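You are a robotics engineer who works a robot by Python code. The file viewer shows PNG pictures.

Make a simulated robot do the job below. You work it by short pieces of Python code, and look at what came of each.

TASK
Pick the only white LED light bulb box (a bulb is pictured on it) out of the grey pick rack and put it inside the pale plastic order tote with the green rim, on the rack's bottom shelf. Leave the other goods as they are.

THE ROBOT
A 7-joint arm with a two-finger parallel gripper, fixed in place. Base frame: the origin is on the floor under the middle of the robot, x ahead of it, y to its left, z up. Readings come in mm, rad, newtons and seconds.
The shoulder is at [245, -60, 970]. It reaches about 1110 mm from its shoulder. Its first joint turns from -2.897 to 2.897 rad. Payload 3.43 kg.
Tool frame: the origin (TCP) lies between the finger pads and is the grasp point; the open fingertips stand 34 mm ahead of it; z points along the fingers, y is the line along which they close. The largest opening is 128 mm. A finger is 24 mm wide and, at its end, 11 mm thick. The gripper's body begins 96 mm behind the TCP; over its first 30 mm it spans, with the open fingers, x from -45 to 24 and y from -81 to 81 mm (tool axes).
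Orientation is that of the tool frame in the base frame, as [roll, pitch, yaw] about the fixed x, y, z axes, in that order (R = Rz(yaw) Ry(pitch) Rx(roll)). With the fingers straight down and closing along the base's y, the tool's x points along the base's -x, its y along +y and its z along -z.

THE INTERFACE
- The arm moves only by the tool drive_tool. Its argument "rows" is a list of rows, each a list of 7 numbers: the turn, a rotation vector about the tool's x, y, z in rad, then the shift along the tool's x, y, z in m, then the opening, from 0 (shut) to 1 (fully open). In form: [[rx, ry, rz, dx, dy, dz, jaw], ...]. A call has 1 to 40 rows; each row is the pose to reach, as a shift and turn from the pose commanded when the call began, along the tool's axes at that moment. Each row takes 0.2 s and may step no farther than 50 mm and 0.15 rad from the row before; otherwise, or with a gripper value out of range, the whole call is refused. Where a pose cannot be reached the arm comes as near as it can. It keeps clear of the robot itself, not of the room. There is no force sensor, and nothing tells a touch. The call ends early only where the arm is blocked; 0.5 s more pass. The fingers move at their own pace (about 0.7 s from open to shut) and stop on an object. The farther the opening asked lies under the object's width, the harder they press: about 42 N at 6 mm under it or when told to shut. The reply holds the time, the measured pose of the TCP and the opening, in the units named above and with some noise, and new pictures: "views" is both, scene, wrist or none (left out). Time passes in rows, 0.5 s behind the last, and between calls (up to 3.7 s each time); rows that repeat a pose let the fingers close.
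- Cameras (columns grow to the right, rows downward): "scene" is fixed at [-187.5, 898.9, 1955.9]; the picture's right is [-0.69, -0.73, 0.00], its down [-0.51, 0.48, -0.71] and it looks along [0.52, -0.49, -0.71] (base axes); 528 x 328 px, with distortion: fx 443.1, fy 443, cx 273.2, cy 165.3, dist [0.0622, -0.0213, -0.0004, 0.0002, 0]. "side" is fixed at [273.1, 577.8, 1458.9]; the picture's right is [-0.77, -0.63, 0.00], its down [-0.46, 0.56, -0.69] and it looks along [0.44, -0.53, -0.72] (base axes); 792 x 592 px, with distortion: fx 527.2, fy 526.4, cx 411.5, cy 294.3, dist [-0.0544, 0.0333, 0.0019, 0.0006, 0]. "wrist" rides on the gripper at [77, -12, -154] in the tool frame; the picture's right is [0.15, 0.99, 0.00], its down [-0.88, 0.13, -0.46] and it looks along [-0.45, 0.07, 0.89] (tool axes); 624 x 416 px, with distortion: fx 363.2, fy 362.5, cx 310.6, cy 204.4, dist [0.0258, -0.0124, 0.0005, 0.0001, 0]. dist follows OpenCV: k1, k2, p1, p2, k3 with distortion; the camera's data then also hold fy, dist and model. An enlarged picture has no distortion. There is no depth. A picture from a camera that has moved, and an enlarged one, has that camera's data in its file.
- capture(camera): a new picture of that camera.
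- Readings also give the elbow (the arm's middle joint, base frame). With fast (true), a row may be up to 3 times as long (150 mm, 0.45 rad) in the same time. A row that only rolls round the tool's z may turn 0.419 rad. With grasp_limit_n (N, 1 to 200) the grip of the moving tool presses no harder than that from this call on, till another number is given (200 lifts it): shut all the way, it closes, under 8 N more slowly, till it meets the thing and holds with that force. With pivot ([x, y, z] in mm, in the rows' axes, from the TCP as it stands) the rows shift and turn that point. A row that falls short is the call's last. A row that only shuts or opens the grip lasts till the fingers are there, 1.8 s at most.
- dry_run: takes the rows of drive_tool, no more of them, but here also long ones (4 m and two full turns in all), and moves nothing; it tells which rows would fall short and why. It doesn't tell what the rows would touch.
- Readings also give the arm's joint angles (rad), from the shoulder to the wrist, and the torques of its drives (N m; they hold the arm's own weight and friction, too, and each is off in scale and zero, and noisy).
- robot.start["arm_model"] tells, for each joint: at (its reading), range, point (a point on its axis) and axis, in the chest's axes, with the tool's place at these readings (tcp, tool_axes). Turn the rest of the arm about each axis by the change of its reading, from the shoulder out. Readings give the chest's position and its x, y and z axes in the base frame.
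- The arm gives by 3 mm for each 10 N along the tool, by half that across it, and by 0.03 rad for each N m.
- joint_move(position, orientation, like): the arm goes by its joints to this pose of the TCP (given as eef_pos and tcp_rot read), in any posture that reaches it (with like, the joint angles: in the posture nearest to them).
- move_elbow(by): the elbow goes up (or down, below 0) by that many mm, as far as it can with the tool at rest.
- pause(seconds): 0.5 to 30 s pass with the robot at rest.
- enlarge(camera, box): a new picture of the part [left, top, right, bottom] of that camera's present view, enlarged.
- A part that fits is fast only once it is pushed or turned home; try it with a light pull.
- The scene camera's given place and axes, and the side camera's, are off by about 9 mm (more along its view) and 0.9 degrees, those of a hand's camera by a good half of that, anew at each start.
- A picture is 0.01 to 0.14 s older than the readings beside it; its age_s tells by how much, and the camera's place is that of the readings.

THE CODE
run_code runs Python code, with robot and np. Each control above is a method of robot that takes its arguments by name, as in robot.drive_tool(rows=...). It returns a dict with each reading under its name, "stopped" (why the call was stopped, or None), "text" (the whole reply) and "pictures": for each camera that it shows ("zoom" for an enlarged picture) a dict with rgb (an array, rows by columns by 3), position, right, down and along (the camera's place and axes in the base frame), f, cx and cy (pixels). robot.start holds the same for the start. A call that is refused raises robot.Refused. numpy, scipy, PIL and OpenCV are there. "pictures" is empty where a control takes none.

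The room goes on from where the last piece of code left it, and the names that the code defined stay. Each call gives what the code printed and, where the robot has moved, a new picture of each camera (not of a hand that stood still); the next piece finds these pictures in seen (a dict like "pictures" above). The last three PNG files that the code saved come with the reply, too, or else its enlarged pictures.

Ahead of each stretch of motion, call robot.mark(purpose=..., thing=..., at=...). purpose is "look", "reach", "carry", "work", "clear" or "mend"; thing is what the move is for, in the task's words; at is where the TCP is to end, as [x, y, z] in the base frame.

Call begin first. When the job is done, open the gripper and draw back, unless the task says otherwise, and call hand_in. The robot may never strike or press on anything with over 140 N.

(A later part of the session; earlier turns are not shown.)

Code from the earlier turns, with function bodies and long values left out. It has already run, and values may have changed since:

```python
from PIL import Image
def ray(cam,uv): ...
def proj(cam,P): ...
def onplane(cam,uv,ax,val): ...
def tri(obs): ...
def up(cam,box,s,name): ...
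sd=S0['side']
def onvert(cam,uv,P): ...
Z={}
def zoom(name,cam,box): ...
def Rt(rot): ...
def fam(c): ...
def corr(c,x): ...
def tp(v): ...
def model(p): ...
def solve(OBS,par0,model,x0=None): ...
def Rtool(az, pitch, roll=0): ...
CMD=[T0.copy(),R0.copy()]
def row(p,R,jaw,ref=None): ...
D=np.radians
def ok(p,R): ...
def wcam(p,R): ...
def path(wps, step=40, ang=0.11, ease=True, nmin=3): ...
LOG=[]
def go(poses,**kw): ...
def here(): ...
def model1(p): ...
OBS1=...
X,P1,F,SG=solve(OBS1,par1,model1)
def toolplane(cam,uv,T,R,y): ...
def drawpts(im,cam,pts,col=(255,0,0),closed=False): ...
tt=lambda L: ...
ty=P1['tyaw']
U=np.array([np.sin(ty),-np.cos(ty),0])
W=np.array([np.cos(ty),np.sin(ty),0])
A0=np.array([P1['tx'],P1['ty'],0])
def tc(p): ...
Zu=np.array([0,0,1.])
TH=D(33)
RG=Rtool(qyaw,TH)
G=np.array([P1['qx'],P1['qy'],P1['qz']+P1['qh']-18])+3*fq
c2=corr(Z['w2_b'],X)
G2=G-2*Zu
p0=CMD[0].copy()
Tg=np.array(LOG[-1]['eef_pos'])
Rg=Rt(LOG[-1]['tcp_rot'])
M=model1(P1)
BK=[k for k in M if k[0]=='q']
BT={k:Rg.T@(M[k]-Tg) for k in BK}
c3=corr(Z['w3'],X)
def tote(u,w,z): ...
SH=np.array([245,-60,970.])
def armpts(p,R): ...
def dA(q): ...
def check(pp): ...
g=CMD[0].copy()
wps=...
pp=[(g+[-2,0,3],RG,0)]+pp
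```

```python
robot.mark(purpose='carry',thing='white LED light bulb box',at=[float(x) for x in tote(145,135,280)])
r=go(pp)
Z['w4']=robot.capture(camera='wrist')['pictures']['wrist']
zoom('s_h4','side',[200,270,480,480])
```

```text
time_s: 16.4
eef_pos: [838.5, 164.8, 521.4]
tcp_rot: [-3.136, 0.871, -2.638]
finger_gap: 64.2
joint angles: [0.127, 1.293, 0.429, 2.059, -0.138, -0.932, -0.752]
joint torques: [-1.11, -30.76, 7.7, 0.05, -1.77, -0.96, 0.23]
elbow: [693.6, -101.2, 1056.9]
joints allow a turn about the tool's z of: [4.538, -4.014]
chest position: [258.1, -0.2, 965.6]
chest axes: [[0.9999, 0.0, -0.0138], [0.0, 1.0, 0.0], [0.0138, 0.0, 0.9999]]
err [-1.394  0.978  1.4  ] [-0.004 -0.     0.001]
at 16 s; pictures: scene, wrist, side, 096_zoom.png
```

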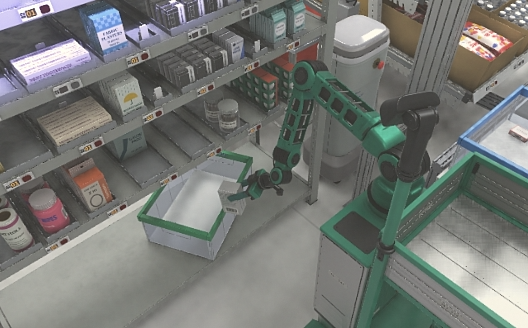

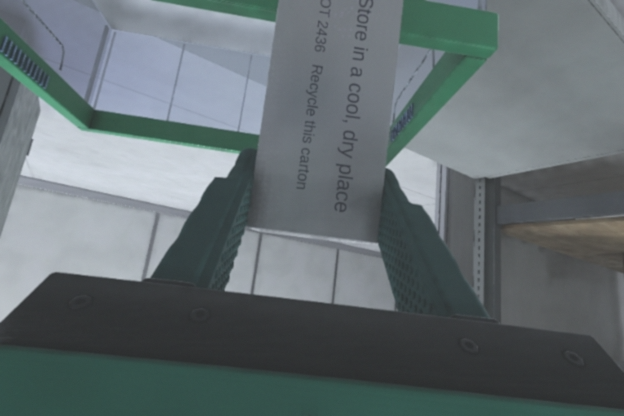

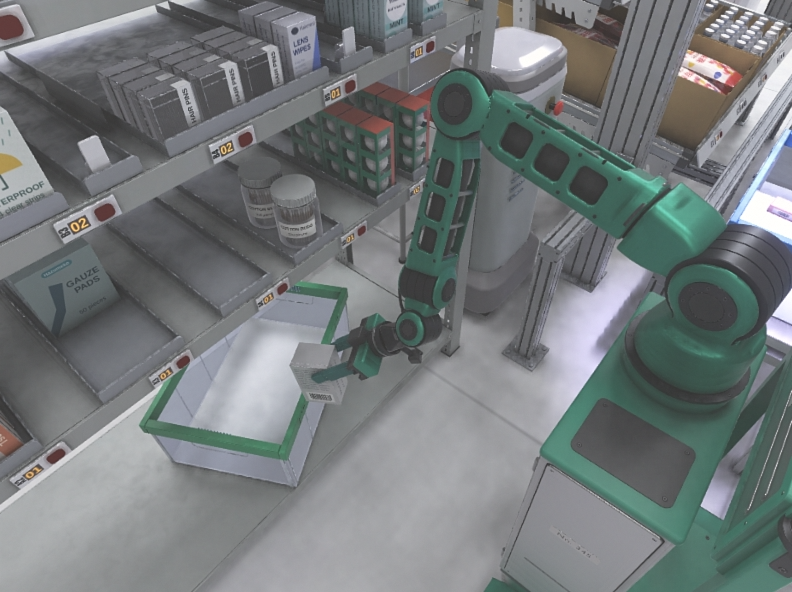

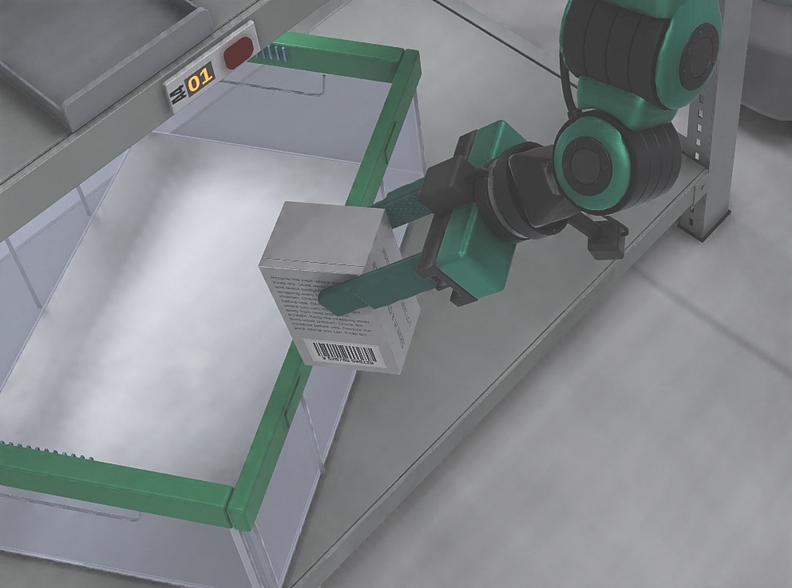

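```python
zoom('w4_a','wrist',[385,0,535,100])
zoom('w4_b','wrist',[60,0,280,160])
M=model1(P1)
c=corr(Z['w4_a'],X);print(proj(c,[M['A'],tote(16,16,344),tote(0,0,320),tote(60,0,344),tote(60,16,344)]))
c=corr(Z['w4_b'],X);print(proj(c,[M['Dd'],tote(512,349,344),tote(517,354,145),tote(250,0,344),tote(250,16,344)]))
T4=np.array(LOG[-1]['eef_pos']);R4=Rt(LOG[-1]['tcp_rot'])
c=corr(Z['s_h4'],X);print({k:proj(c,T4+R4@BT[k])[0].round(1) for k in BK})
```

```text
[[458.309 195.725]
 [344.723 230.322]
 [458.798  96.55 ]
 [178.36  148.154]
 [148.257 197.338]]
[[ 78.984 337.291]
 [ 92.135 331.273]
 [159.748  73.749]
 [389.233  -6.841]
 [398.892  30.155]]
{'qblf': array([396.5, 375.7]), 'qtlf': array([356.6, 276.9]), 'qblk': array([302.7, 366.5]), 'qtlk': array([255.1, 268.5]), 'qbrf': array([417.3, 310.2]), 'qtrf': array([380.7, 209.6]), 'qbrk': array([326.4, 302.3]), 'qtrk': array([282.6, 202.5])}
at 16 s; pictures: 098_zoom.png, 099_zoom.png
```

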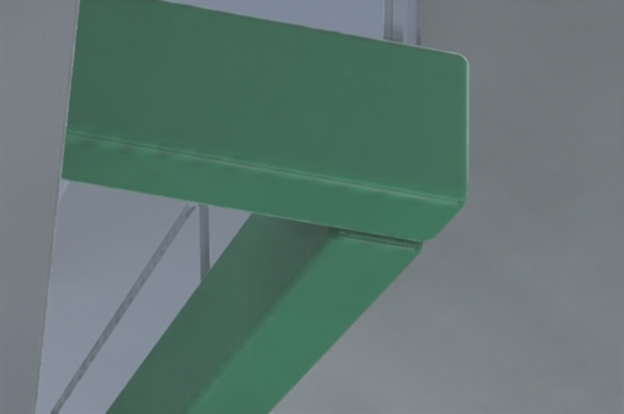

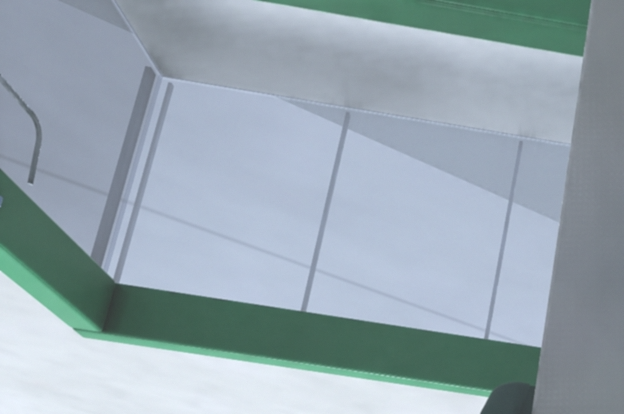

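```python
par2=dict(P1);par2.update(rw=16)
for k in ('ex','ey','ez','ew'): par2.pop(k)
def model2(p):
    q=dict(p);q.update(ex=0,ey=0,ez=0,ew=0);M=model1(q)
    u=np.array([np.sin(p['tyaw']),-np.cos(p['tyaw']),0]);w=np.array([np.cos(p['tyaw']),np.sin(p['tyaw']),0])
    M['Ai']=M['A']+p['rw']*(u+w);M['Di']=M['Dd']-p['rw']*(u+w)
    for k in BK: M['h'+k]=T4+R4@(Rg.T@(M[k]-Tg))
    return M
OBS2=[o for o in OBS1 if not(o[0]=='C' and o[1]=='w1_a')]+[('C','w1_a',(594,68)),('A','w4_a',(467,203)),('Ai','w4_a',(338,229)),('Ai','s_t1',(631,311)),('Di','w4_b',(103,331)),
 ('qbrf','w2_a',(252,3)),('qblf','w2_a',(412,31)),('qtlf','w2_b',(409,112)),('qtrf','w2_b',(177,81)),('qtlk','w2_b',(366,132)),('qtrk','w2_b',(194,109)),
 ('hqblf','s_h4',(400,374)),('hqblk','s_h4',(306,365)),('hqtlk','s_h4',(259,266)),('hqtrk','s_h4',(286,201)),('hqtrf','s_h4',(384,208)),('hqtlf','s_h4',(360,275))]
X2,P2,F,SG=solve(OBS2,par2,model2)
print(X2[:18].reshape(3,6))
print({k:(round(float(v),3),round(float(SG[k]),2)) for k,v in P2.items()})
for i,o in enumerate(OBS2):
    if np.abs(F[2*i:2*i+2]).max()>1.2: print(o,F[2*i:2*i+2])
X=X2;C={n:corr(Z[n],X) for n in Z}
ty=P2['tyaw'];U=np.array([np.sin(ty),-np.cos(ty),0]);W=np.array([np.cos(ty),np.sin(ty),0]);A0=np.array([P2['tx'],P2['ty'],0])
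for zz in (139,143,147,151):
    print(zz,[tc(onplane(C['s_t2'],uv,2,zz)).round(1) for uv in [(68,321),(488,384)]],[tc(onplane(C['s_t1'],uv,2,zz)).round(1) for uv in [(262,218),(352,50)]],[tc(onplane(C['w4_b'],uv,2,zz)).round(1) for uv in [(162,77),(570,144)]])
```

```text
[[ -4.018  -0.727   8.55   -8.528   2.8     0.199]
 [  0.849   1.71    1.905  -9.984 -10.988  -4.634]
 [ -2.201  -0.347  -7.352  -4.224  -1.794  -3.241]]
{'tx': (843.102, 0.99), 'ty': (332.127, 1.23), 'tyaw': (0.501, 0.0), 'tL': (525.889, 1.85), 'tW': (365.638, 1.69), 'tz': (344.393, 1.4), 'tzb': (139.304, 2.72), 'ins': (8.106, 0.9), 'bx': (663.2, 1.96), 'by': (-518.562, 1.93), 'bz': (11.413, 3.0), 'bs': (44.912, 0.81), 'ps': (58.862, 0.79), 'fx': (851.331, 2.11), 'fy': (-334.972, 2.2), 'fw': (59.586, 2.57), 'lx': (846.103, 1.11), 'lz': (798.986, 1.02), 'ryaw': (0.002, 0.0), 'l6': (-168.582, 1.16), 'l5': (31.93, 0.92), 'l4': (231.565, 0.9), 'l3': (431.492, 1.1), 'l2': (631.847, 1.58), 'qx': (935.774, 0.94), 'qy': (303.714, 0.46), 'qz': (822.099, 0.81), 'qyaw': (-0.249, 0.01), 'qw': (64.68, 0.5), 'qd': (82.235, 1.09), 'qh': (137.397, 0.69), 'rw': (18.014, 0.55)}
('l+', 'w_tote', (244, 97)) [-0.926  1.855]
('plmp', 's_foot', (443, 506)) [-0.619  1.732]
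('C', 's_t1', (39, 232)) [0.249 1.221]
('B', 'w_tote', (70, 245)) [ 0.146 -1.4  ]
('l6', 'w_tote', (160, 351)) [0.07  1.773]
('qbrk', 'w1_b', (203, 97)) [0.804 1.206]
('A', 'w4_a', (467, 203)) [-0.149 -2.37 ]
('Ai', 'w4_a', (338, 229)) [0.255 2.058]
('Di', 'w4_b', (103, 331)) [-1.675  0.415]
139 [array([525.3, 345.3, 139. ]), array([524.8,  87.7, 139. ])] [array([129.5, 361.3, 139. ]), array([267.9, 360.4, 139. ])] [array([523.7, 366.4, 139. ]), array([228.4, 367.2, 139. ])]
143 [array([522.2, 343.1, 143. ]), array([521.8,  86.3, 143. ])] [array([127.7, 359.1, 143. ]), array([265.6, 358.2, 143. ])] [array([520.3, 360.5, 143. ]), array([227.8, 361.3, 143. ])]
147 [array([519.2, 340.9, 147. ]), array([518.7,  84.9, 147. ])] [array([125.8, 356.9, 147. ]), array([263.4, 355.9, 147. ])] [array([516.8, 354.6, 147. ]), array([227.1, 355.4, 147. ])]
151 [array([516.1, 338.7, 151. ]), array([515.6,  83.5, 151. ])] [array([123.9, 354.6, 151. ]), array([261.1, 353.7, 151. ])] [array([513.4, 348.6, 151. ]), array([226.5, 349.5, 151. ])]
at 16 s; pictures: none, as the robot has not moved
```

```python
M=model2(P2);BT={k:Rg.T@(M[k]-Tg) for k in BK}
ZF=145.5;ZR=344.4
outl=np.array([(12,34),(12,-80),(24,-96),(24,-140),(36,-142),(36,-156),(64,-156),(88,-144),(102,-170),(90,-192),(50,-200),(48,-290)],float)
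dense=np.vstack([np.linspace(outl[i],outl[i+1],30) for i in range(len(outl)-1)])
def rimclear(p,R):
    t=np.array([tc(p+R@np.array([x,0,z])) for x,z in dense])
    dw=np.maximum(np.maximum(0-t[:,1],t[:,1]-18),0);dz=np.maximum(t[:,2]-ZR,0)
    d=np.hypot(dw,dz);i=d.argmin();return round(float(d[i]),1),dense[i].round()
def boxclear(p,R):
    e=[('qtlf','qblf'),('qblf','qblk')]
    t=np.array([tc(p+R@(BT[a]+(BT[b]-BT[a])*s)) for a,b in e for s in np.linspace(0,1,30)])
    return round(float(np.hypot(np.maximum(np.maximum(0-t[:,1],t[:,1]-18),0),np.maximum(t[:,2]-ZR,0)).min()),1)
def final(u,w,ph):
    R=Rtool(ty,D(ph));z=ZF-min((R@BT[k])[2] for k in BK);return tote(u,w,z),R
for ph in (43,45,47,49):
    for w in (130,138,146):
        p,R=final(135,w,ph);print(ph,w,p.round(1),rimclear(p,R),'wrist dist %.0f'%np.linalg.norm(p-251*R[:,2]-SH))
```

```text
43 130 [1021.9  276.1  278.2] (4.0, array([  24., -126.])) wrist dist 844
43 138 [1029.   279.9  278.2] (4.3, array([  36., -142.])) wrist dist 850
43 146 [1036.   283.8  278.2] (4.1, array([  51., -156.])) wrist dist 856
45 130 [1021.9  276.1  280.1] (9.7, array([  24., -125.])) wrist dist 843
45 138 [1029.   279.9  280.1] (10.7, array([  36., -142.])) wrist dist 850
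45 146 [1036.   283.8  280.1] (7.3, array([  58., -156.])) wrist dist 856
47 130 [1021.9  276.1  281.9] (15.3, array([  24., -122.])) wrist dist 844
47 138 [1029.   279.9  281.9] (16.2, array([  58., -156.])) wrist dist 850
47 146 [1036.   283.8  281.9] (9.5, array([  68., -154.])) wrist dist 857
49 130 [1021.9  276.1  283.5] (20.6, array([  24., -119.])) wrist dist 845
49 138 [1029.   279.9  283.5] (17.4, array([  72., -152.])) wrist dist 851
49 146 [1036.   283.8  283.5] (10.0, array([  75., -151.])) wrist dist 857
at 16 s; pictures: none, as the robot has not moved
```

```python
pf,Rf=final(138,135,47);pf=pf-1.5*Zu
wps=[here(),(tote(143,-10,508),Rtool(ty,D(40)),0),(tote(141,60,478),Rtool(ty,D(41)),0),(tote(139,108,400),Rtool(ty,D(44)),0),(tote(138,130,325),Rtool(ty,D(46.5)),0),(pf+12*Zu-1*W,Rf,0)]
pp=path(wps,step=32)+[(pf+5*Zu,Rf,0),(pf,Rf,0)]
for p,R,j in pp: print(tc(p).round(),'hand',rimclear(p,R)[0],'box',boxclear(p,R),'arm-rack %.0f'%min(dA(q)-r_ for q,r_ in armpts(p,R)))
print(len(pp),robot.dry_run(rows=[row(*q) for q in pp])['text'])
```

```text
[146. -73. 519.] hand 154.0 box 46.2 arm-rack 84
[145. -52. 517.] hand 145.0 box 42.8 arm-rack 69
[143. -23. 511.] hand 135.7 box 39.9 arm-rack 51
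[143.   5. 504.] hand 128.6 box 36.3 arm-rack 34
[142.  33. 493.] hand 122.5 box 29.3 arm-rack 19
[141.  58. 480.] hand 118.8 box 26.8 arm-rack 10
[140.  76. 460.] hand 113.5 box 38.4 arm-rack 13
[140.  92. 435.] hand 104.7 box 52.1 arm-rack 18
[139. 105. 407.] hand 93.5 box 62.8 arm-rack 24
[139. 115. 380.] hand 82.1 box 71.0 arm-rack 31
[138. 124. 352.] hand 63.5 box 77.6 arm-rack 46
[138. 130. 324.] hand 40.4 box 82.2 arm-rack 65
[138. 133. 303.] hand 28.8 box 84.3 arm-rack 86
[138. 134. 292.] hand 24.4 box 85.0 arm-rack 97
[138. 135. 285.] hand 20.3 box 86.0 arm-rack 106
[138. 135. 280.] hand 15.3 box 86.0 arm-rack 112
16 every row is in reach
at 16 s; pictures: scene, wrist, side
```

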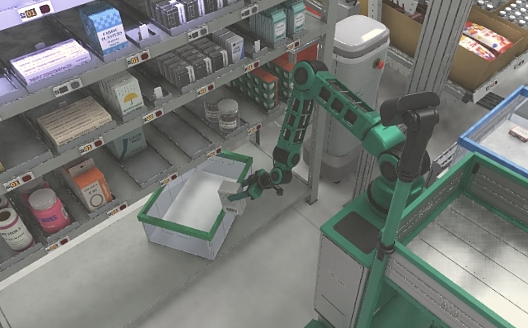

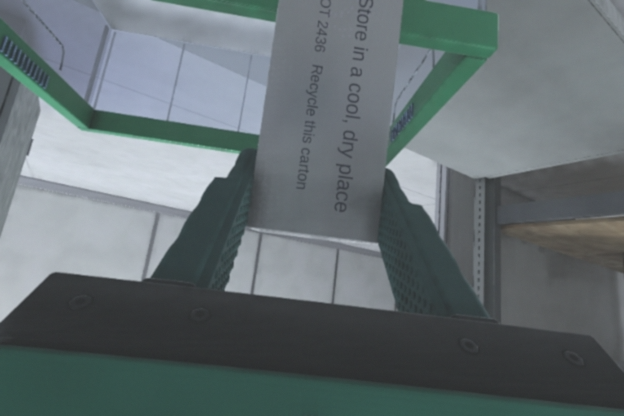

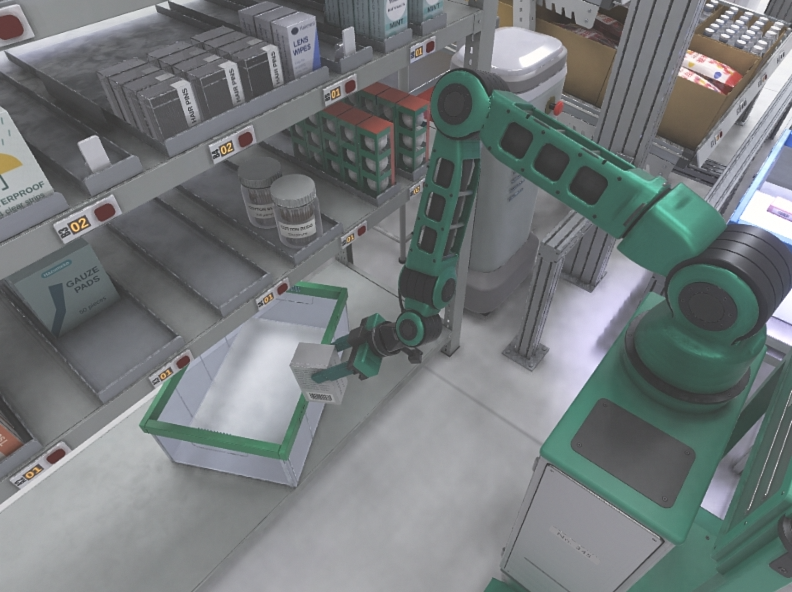

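```python
wps=[here(),(tote(143,-15,497),Rtool(ty,D(35)),0),(tote(141,42,476),Rtool(ty,D(34)),0),(tote(140,72,425),Rtool(ty,D(38)),0),(tote(139,105,365),Rtool(ty,D(43)),0),(tote(138,127,318),Rtool(ty,D(46.5)),0),(pf+12*Zu-2*W,Rf,0)]
pp=path(wps,step=30)+[(pf+5*Zu,Rf,0),(pf,Rf,0)]
for p,R,j in pp: print(tc(p).round(),'hand',rimclear(p,R)[0],'box',boxclear(p,R),'arm-rack %.0f'%min(dA(q)-r_ for q,r_ in armpts(p,R)))
print(len(pp),robot.dry_run(rows=[row(*q) for q in pp])['text'])
```

```text
[146. -74. 517.] hand 152.4 box 44.9 arm-rack 87
[145. -55. 511.] hand 140.4 box 40.0 arm-rack 78
[144. -28. 502.] hand 127.9 box 34.6 arm-rack 68
[142.  -1. 493.] hand 119.1 box 27.2 arm-rack 57
[142.  26. 484.] hand 114.6 box 19.7 arm-rack 47
[141.  47. 471.] hand 109.9 box 25.7 arm-rack 45
[140.  61. 447.] hand 96.2 box 35.0 arm-rack 43
[140.  74. 421.] hand 82.9 box 43.3 arm-rack 42
[140.  88. 397.] hand 73.2 box 52.8 arm-rack 40
[139. 101. 372.] hand 64.7 box 61.8 arm-rack 44
[139. 114. 347.] hand 54.3 box 70.3 arm-rack 51
[138. 126. 322.] hand 38.9 box 78.0 arm-rack 66
[138. 131. 302.] hand 29.7 box 82.4 arm-rack 85
[138. 133. 292.] hand 24.6 box 84.0 arm-rack 96
[138. 135. 285.] hand 20.3 box 86.0 arm-rack 106
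[138. 135. 280.] hand 15.3 box 86.0 arm-rack 112
16 every row is in reach
at 16 s; pictures: scene, wrist, side
```

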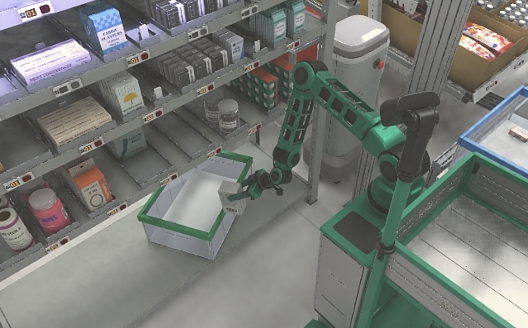

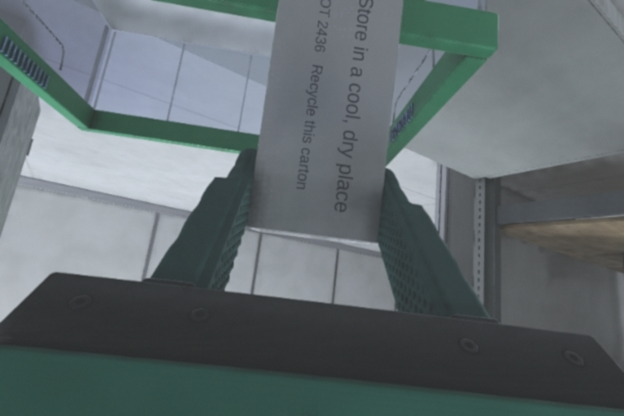

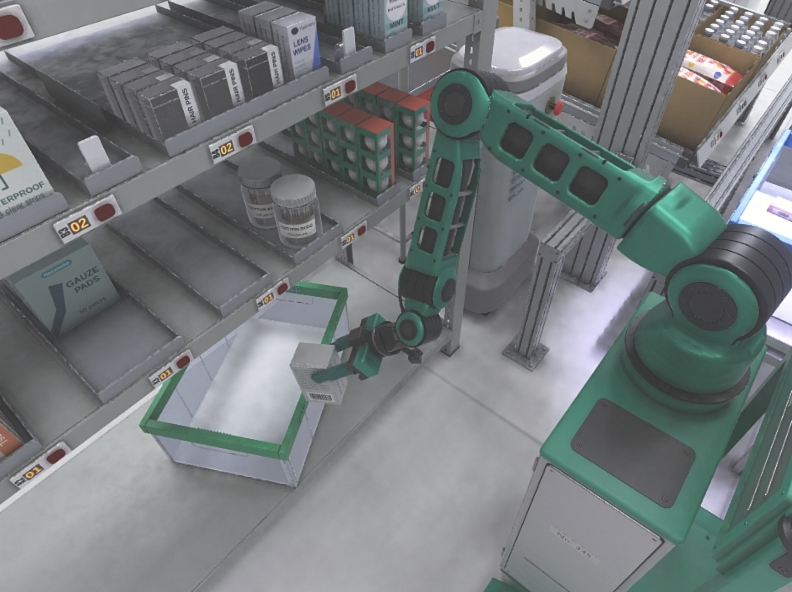

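```python
robot.mark(purpose='carry',thing='white LED light bulb box',at=[float(x) for x in pf])
r=go(pp)
Z['w5']=robot.capture(camera='wrist')['pictures']['wrist']
zoom('s_h5','side',[180,330,380,480])
T5=np.array(r['eef_pos']);R5=Rt(r['tcp_rot'])
print(tc(T5),rimclear(T5,R5),{k:tc(T5+R5@BT[k]).round(1) for k in BK})
c=corr(Z['s_h5'],X);print({k:proj(c,T5+R5@BT[k])[0].round(1) for k in BK})
```

```text
time_s: 19.8
eef_pos: [1028.1, 278.3, 285.6]
tcp_rot: [3.14, 0.754, -2.64]
finger_gap: 64.2
joint angles: [-0.204, 1.902, 0.469, 0.719, 0.033, -0.188, -0.625]
joint torques: [-0.76, -35.38, 3.66, -7.52, -1.71, -0.31, 0.23]
elbow: [652.7, 42.2, 787.1]
joints allow a turn about the tool's z of: [4.189, -4.014]
chest position: [257.9, -0.2, 965.7]
chest axes: [[0.9999, 0.0, -0.0137], [0.0, 1.0, 0.0], [0.0137, 0.0, 0.9999]]
err [0.326 2.434 5.206] [ 0.003 -0.003  0.002]
[136.022 136.455 285.6  ] (19.7, array([  59., -156.])) {'qblf': array([104.4, 105.8, 169.1]), 'qtlf': array([104.3, 138.7, 302.5]), 'qblk': array([103.9, 185.7, 149.4]), 'qtlk': array([103.8, 218.6, 282.8]), 'qbrf': array([169.1, 106.2, 169.1]), 'qtrf': array([169. , 139.2, 302.5]), 'qbrk': array([168.5, 186.1, 149.4]), 'qtrk': array([168.4, 219. , 282.8])}
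{'qblf': array([369.8, 430.9]), 'qtlf': array([280.8, 322.4]), 'qblk': array([266.1, 425.7]), 'qtlk': array([171.3, 318.8]), 'qbrf': array([402.4, 347.9]), 'qtrf': array([318.4, 237.2]), 'qbrk': array([301.2, 344.2]), 'qtrk': array([211.8, 235.2])}
at 20 s; pictures: scene, wrist, side, 106_zoom.png
```

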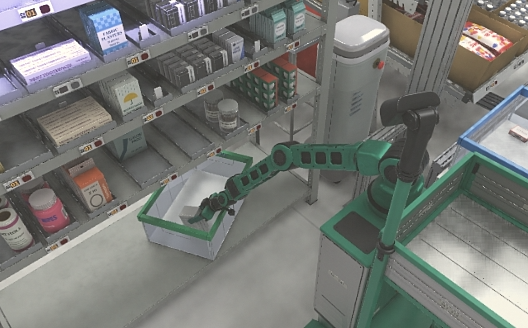

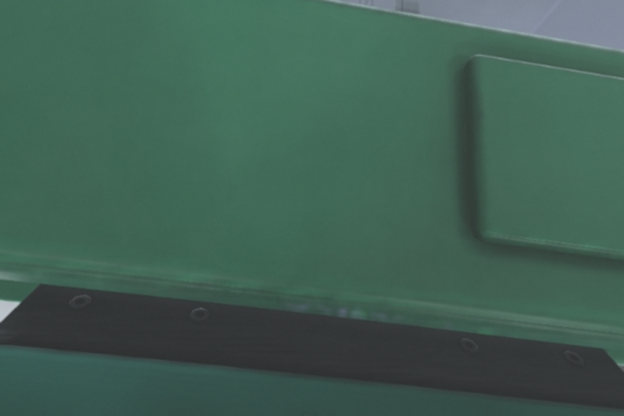

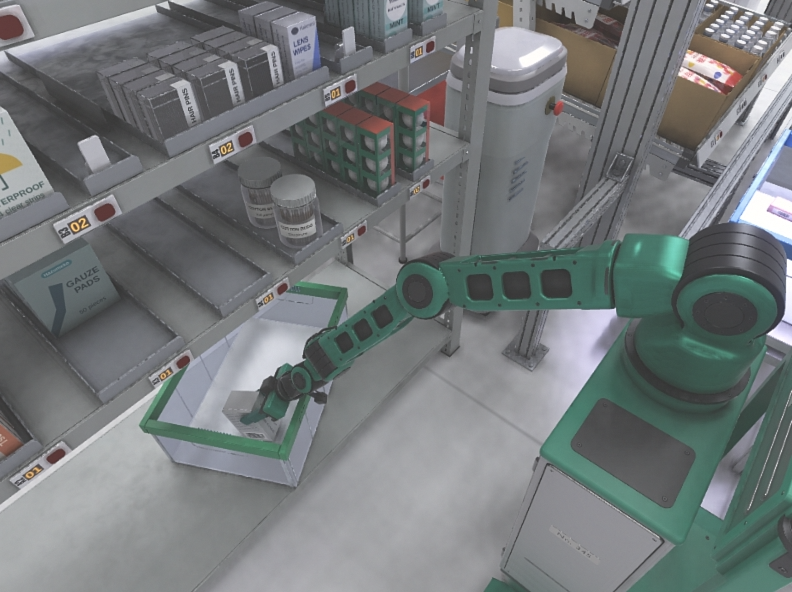

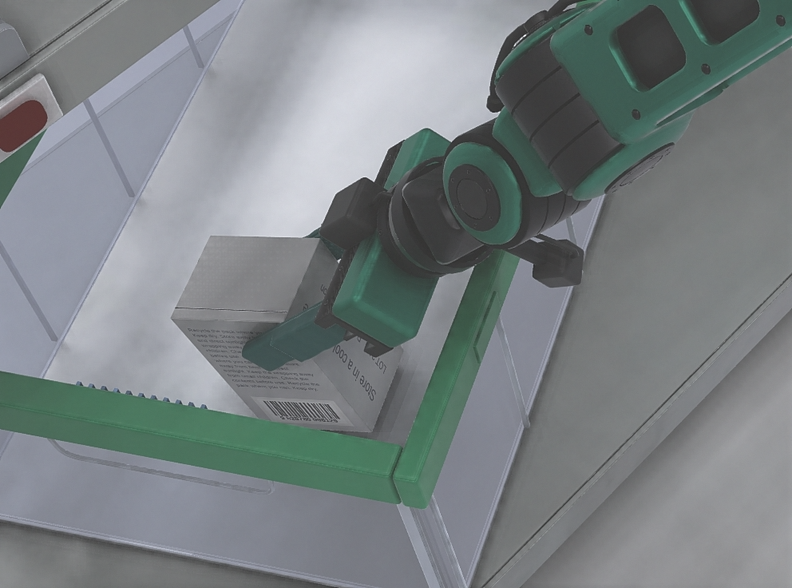

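```python
for i in range(3):
    rr=robot.capture(camera='wrist');print(rr['text'],rr['pictures']['wrist']['position'])
zoom('s_h5b','side',[215,385,305,455])
zoom('c_h5','scene',[165,180,245,240])
c=corr(Z['c_h5'],X);print({k:proj(c,T5+R5@BT[k])[0].round(1) for k in BK})
c=corr(Z['w5'],X)
for uv in [(200,281),(500,322),(400,311)]:
    o,v=ray(c,uv);o_=tc(o);v_=np.array([v@U,v@W,v[2]]);print(o_.round(1),(o_+v_*(0-o_[1])/v_[1]).round(1))
for uv in [(330,0),(624,50)]:
    o,v=ray(c,uv);o_=tc(o);v_=np.array([v@U,v@W,v[2]]);print((o_+v_*(0-o_[1])/v_[1]).round(1))
for L in [robot.start]+LOG: print(L['joint angles'],L['joint torques'])
```

```text
taken [891.5 189.8 343.4]
taken [891.5 189.8 343.4]
taken [891.5 189.8 343.4]
{'qblf': array([253.6, 302.6]), 'qtlf': array([200.3, 201.1]), 'qblk': array([175.5, 292.9]), 'qtlk': array([119.8, 192.5]), 'qbrf': array([283.3, 247. ]), 'qtrf': array([232.3, 145.2]), 'qbrk': array([206.3, 238.2]), 'qtrk': array([152.9, 137.6])}
[150.8 -32.6 345.8] [157.2   0.  342.4]
[150.8 -32.6 345.8] [130.3   0.  342.9]
[150.8 -32.6 345.8] [139.5   0.  343. ]
[148.8   0.  308.2]
[111.5   0.  308.2]
[0.483, -0.106, -0.243, 2.019, 0.049, 1.215, -0.77] [-0.77, -9.5, -0.83, -15.19, 0.03, 0.08, 0.25]
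[-0.045, -0.22, 0.466, 2.375, 0.199, 0.227, 0.298] [-0.83, -5.32, -2.22, -14.27, 0.72, -0.95, 0.28]
[-0.668, 0.625, 0.417, 1.67, 1.154, 0.093, 0.585] [-0.84, -29.46, 1.55, -11.84, 1.74, -1.18, 0.26]
[-0.604, 0.702, 0.367, 1.573, 1.059, 0.049, 0.517] [-1.08, -30.47, 2.69, -11.82, 1.51, -1.14, 0.24]
[0.127, 1.293, 0.429, 2.059, -0.138, -0.932, -0.752] [-1.11, -30.76, 7.7, 0.05, -1.77, -0.96, 0.23]
[-0.204, 1.902, 0.469, 0.719, 0.033, -0.188, -0.625] [-0.76, -35.38, 3.66, -7.52, -1.71, -0.31, 0.23]
at 20 s; pictures: 111_zoom.png, 112_zoom.png
```

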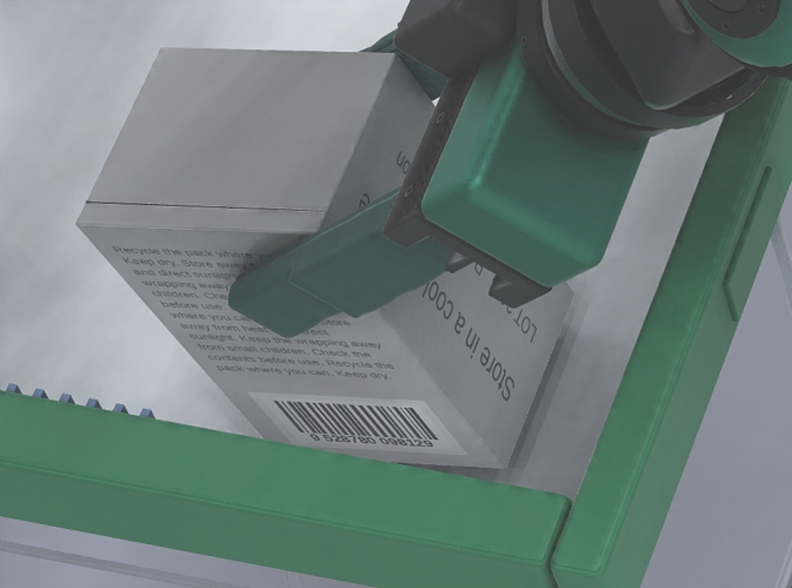

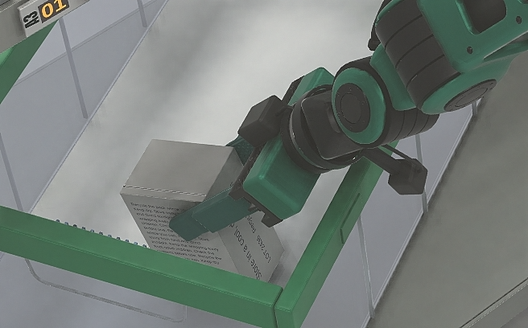

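```python
p1=CMD[0]-4*Zu-1*W
robot.mark(purpose='carry',thing='white LED light bulb box',at=[float(x) for x in p1])
r=go([(p1,Rf,0),(p1,Rf,0.53),(p1,Rf,0.8)])
zoom('s_h6','side',[200,360,340,470])
```

```text
time_s: 21.4
eef_pos: [1026.7, 278.8, 279.0]
tcp_rot: [-3.141, 0.751, -2.637]
finger_gap: 102.3
joint angles: [-0.213, 1.92, 0.468, 0.689, 0.033, -0.176, -0.625]
joint torques: [-0.77, -35.39, 4.67, -9.09, -1.46, -0.74, 0.24]
elbow: [648.4, 44.8, 779.3]
joints allow a turn about the tool's z of: [4.014, -3.84]
chest position: [258.1, -0.2, 965.6]
chest axes: [[0.9999, 0.0, -0.0138], [0.0, 1.0, 0.0], [0.0138, 0.0, 0.9999]]
err [-0.196  3.414  2.606] [-0.    -0.001  0.004]
at 21 s; pictures: scene, wrist, side, 114_zoom.png
```

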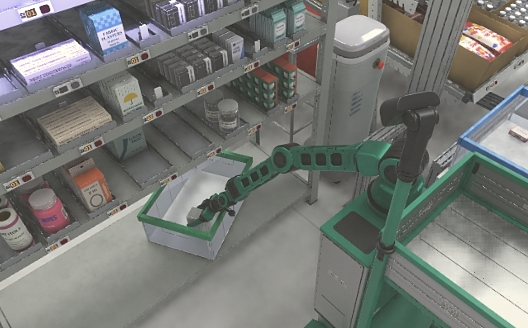

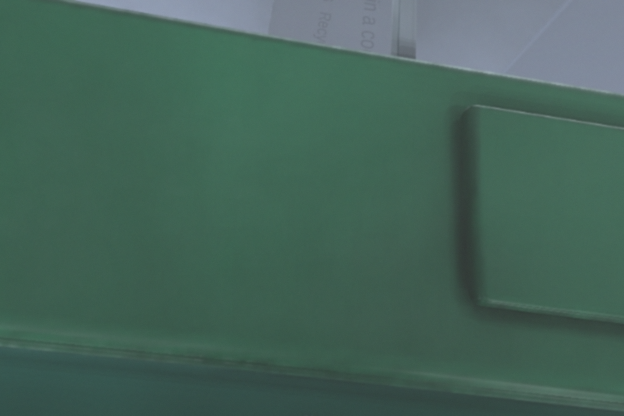

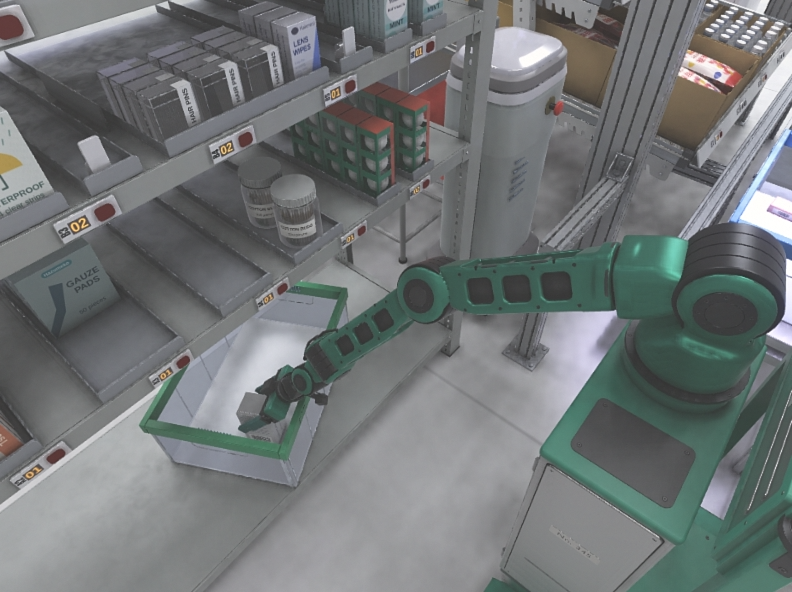

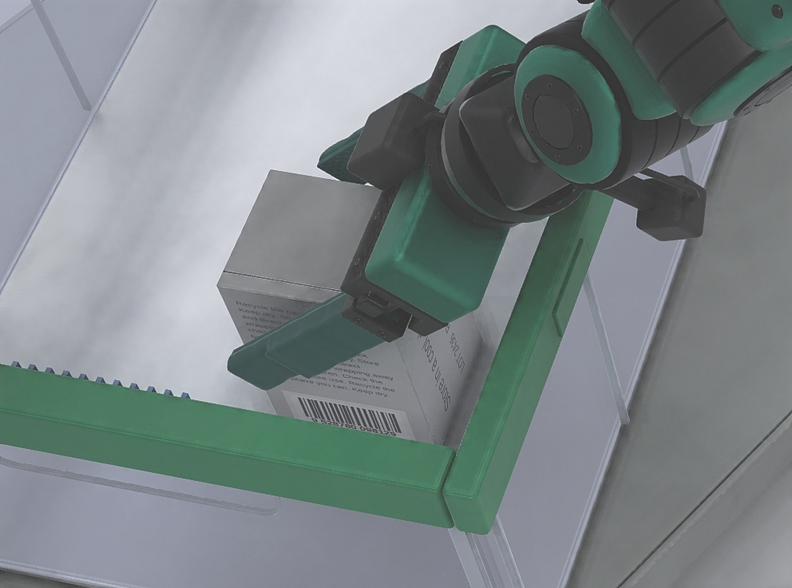

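```python
wps=[here(),(tote(138,127,318),Rtool(ty,D(46.5)),0.85),(tote(138,98,366),Rtool(ty,D(44)),1),(tote(138,35,418),Rtool(ty,D(42)),1),(tote(138,-60,468),Rtool(ty,D(42)),1),(tote(138,-170,530),Rtool(ty,D(44)),1)]
pp=path(wps,step=36)
ch=[(tc(p).round(),rimclear(p,R)[0],round(min(dA(q)-r_ for q,r_ in armpts(p,R)))) for p,R,j in pp]
for c in ch: print(c)
t=robot.dry_run(rows=[row(*q) for q in pp])['text'];print(t)
if t.startswith('every') and min(c[1] for c in ch)>12 and min(c[2] for c in ch)>30:
    robot.mark(purpose='clear',thing='white LED light bulb box',at=[float(x) for x in pp[-1][0]])
    r=go(pp)
    zoom('s_end','side',[120,260,380,500])
    a=robot.capture(camera='side')['pictures']['side']['rgb'];b=robot.capture(camera='scene')['pictures']['scene']['rgb']
    d=np.abs(np.array(a,float)-np.array(sd['rgb'],float)).mean(2);Image.fromarray(np.clip(d*5,0,255).astype(np.uint8)).save('diff.png')
    Image.fromarray(np.array(Z['s_end']['rgb']).astype(np.uint8)).save('end.png')
```

```text
(array([138., 133., 289.]), 22.1, 101)
(array([138., 128., 313.]), 34.8, 74)
(array([138., 115., 344.]), 52.4, 52)
(array([138.,  94., 371.]), 59.5, 43)
(array([138.,  69., 394.]), 58.8, 43)
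(array([138.,  41., 414.]), 55.1, 50)
(array([138.,  12., 432.]), 56.7, 58)
(array([138., -18., 447.]), 70.9, 67)
(array([138., -49., 462.]), 91.6, 78)
(array([138., -79., 478.]), 119.1, 92)
(array([ 138., -108.,  495.]), 149.5, 107)
(array([ 138., -138.,  511.]), 181.3, 112)
(array([ 138., -160.,  524.]), 205.7, 114)
(array([ 138., -170.,  530.]), 217.2, 115)
every row is in reach
time_s: 24.6
eef_pos: [759.8, 130.1, 530.6]
tcp_rot: [-3.136, 0.805, -2.641]
finger_gap: 128.2
joint angles: [0.176, 1.265, 0.408, 2.262, -0.166, -1.035, -0.801]
joint torques: [-0.69, -27.25, 6.33, 2.23, -1.46, -0.64, 0.31]
elbow: [686.3, -121.5, 1075.5]
joints allow a turn about the tool's z of: [4.363, -3.142]
chest position: [258.0, -0.2, 965.6]
chest axes: [[0.9999, 0.0, -0.0138], [0.0, 1.0, 0.0], [0.0138, 0.0, 0.9999]]
err [-0.408  0.637  0.6  ] [-0.002 -0.004 -0.004]
at 25 s; pictures: scene, wrist, side, diff.png, end.png
```

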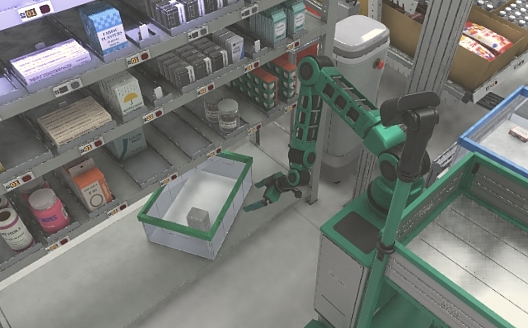

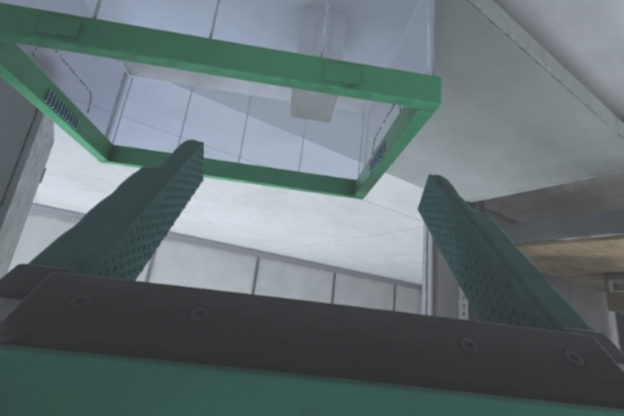

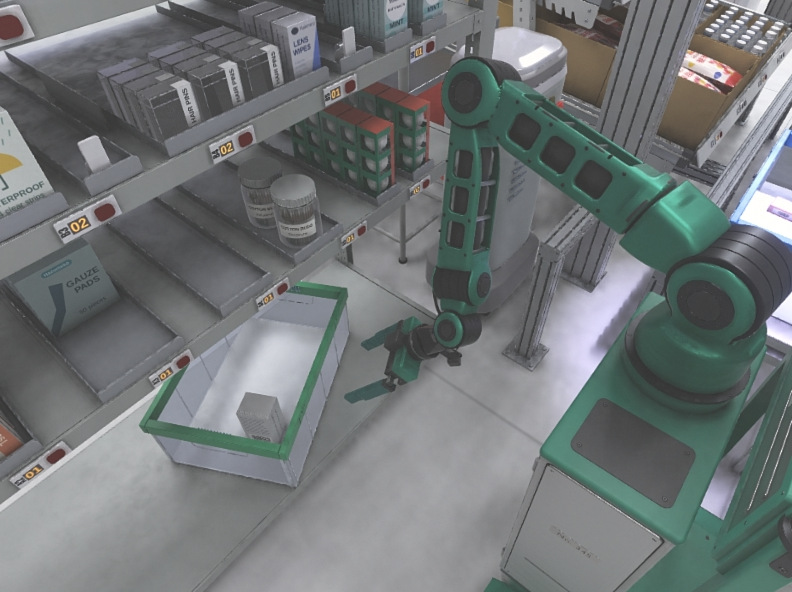

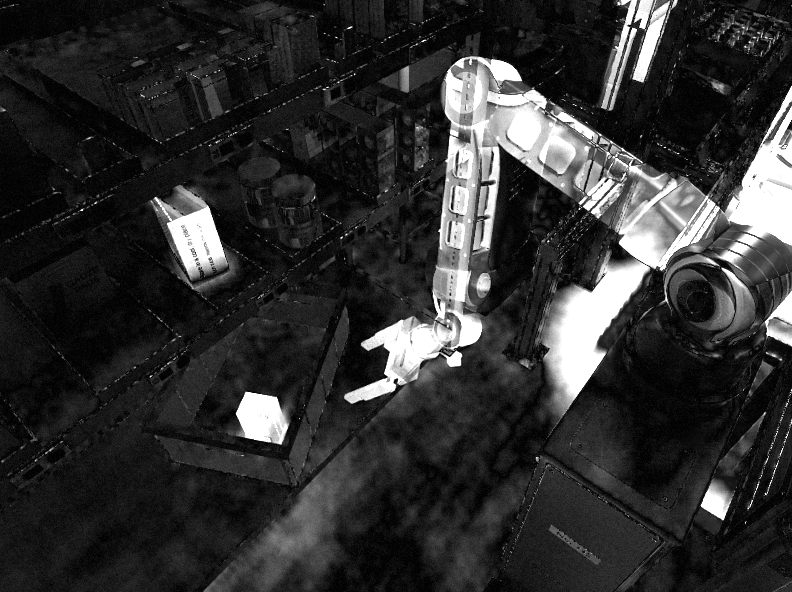

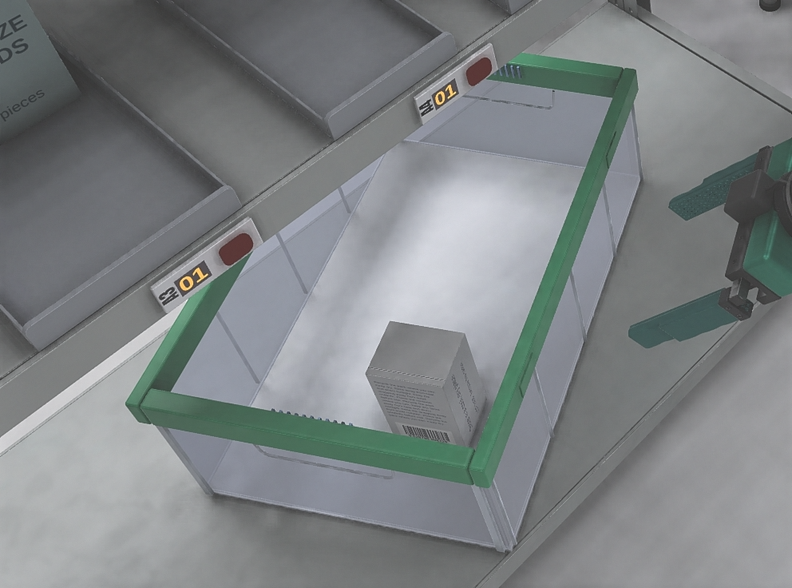

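Request:
hand_in()

```text
Handed in.
```

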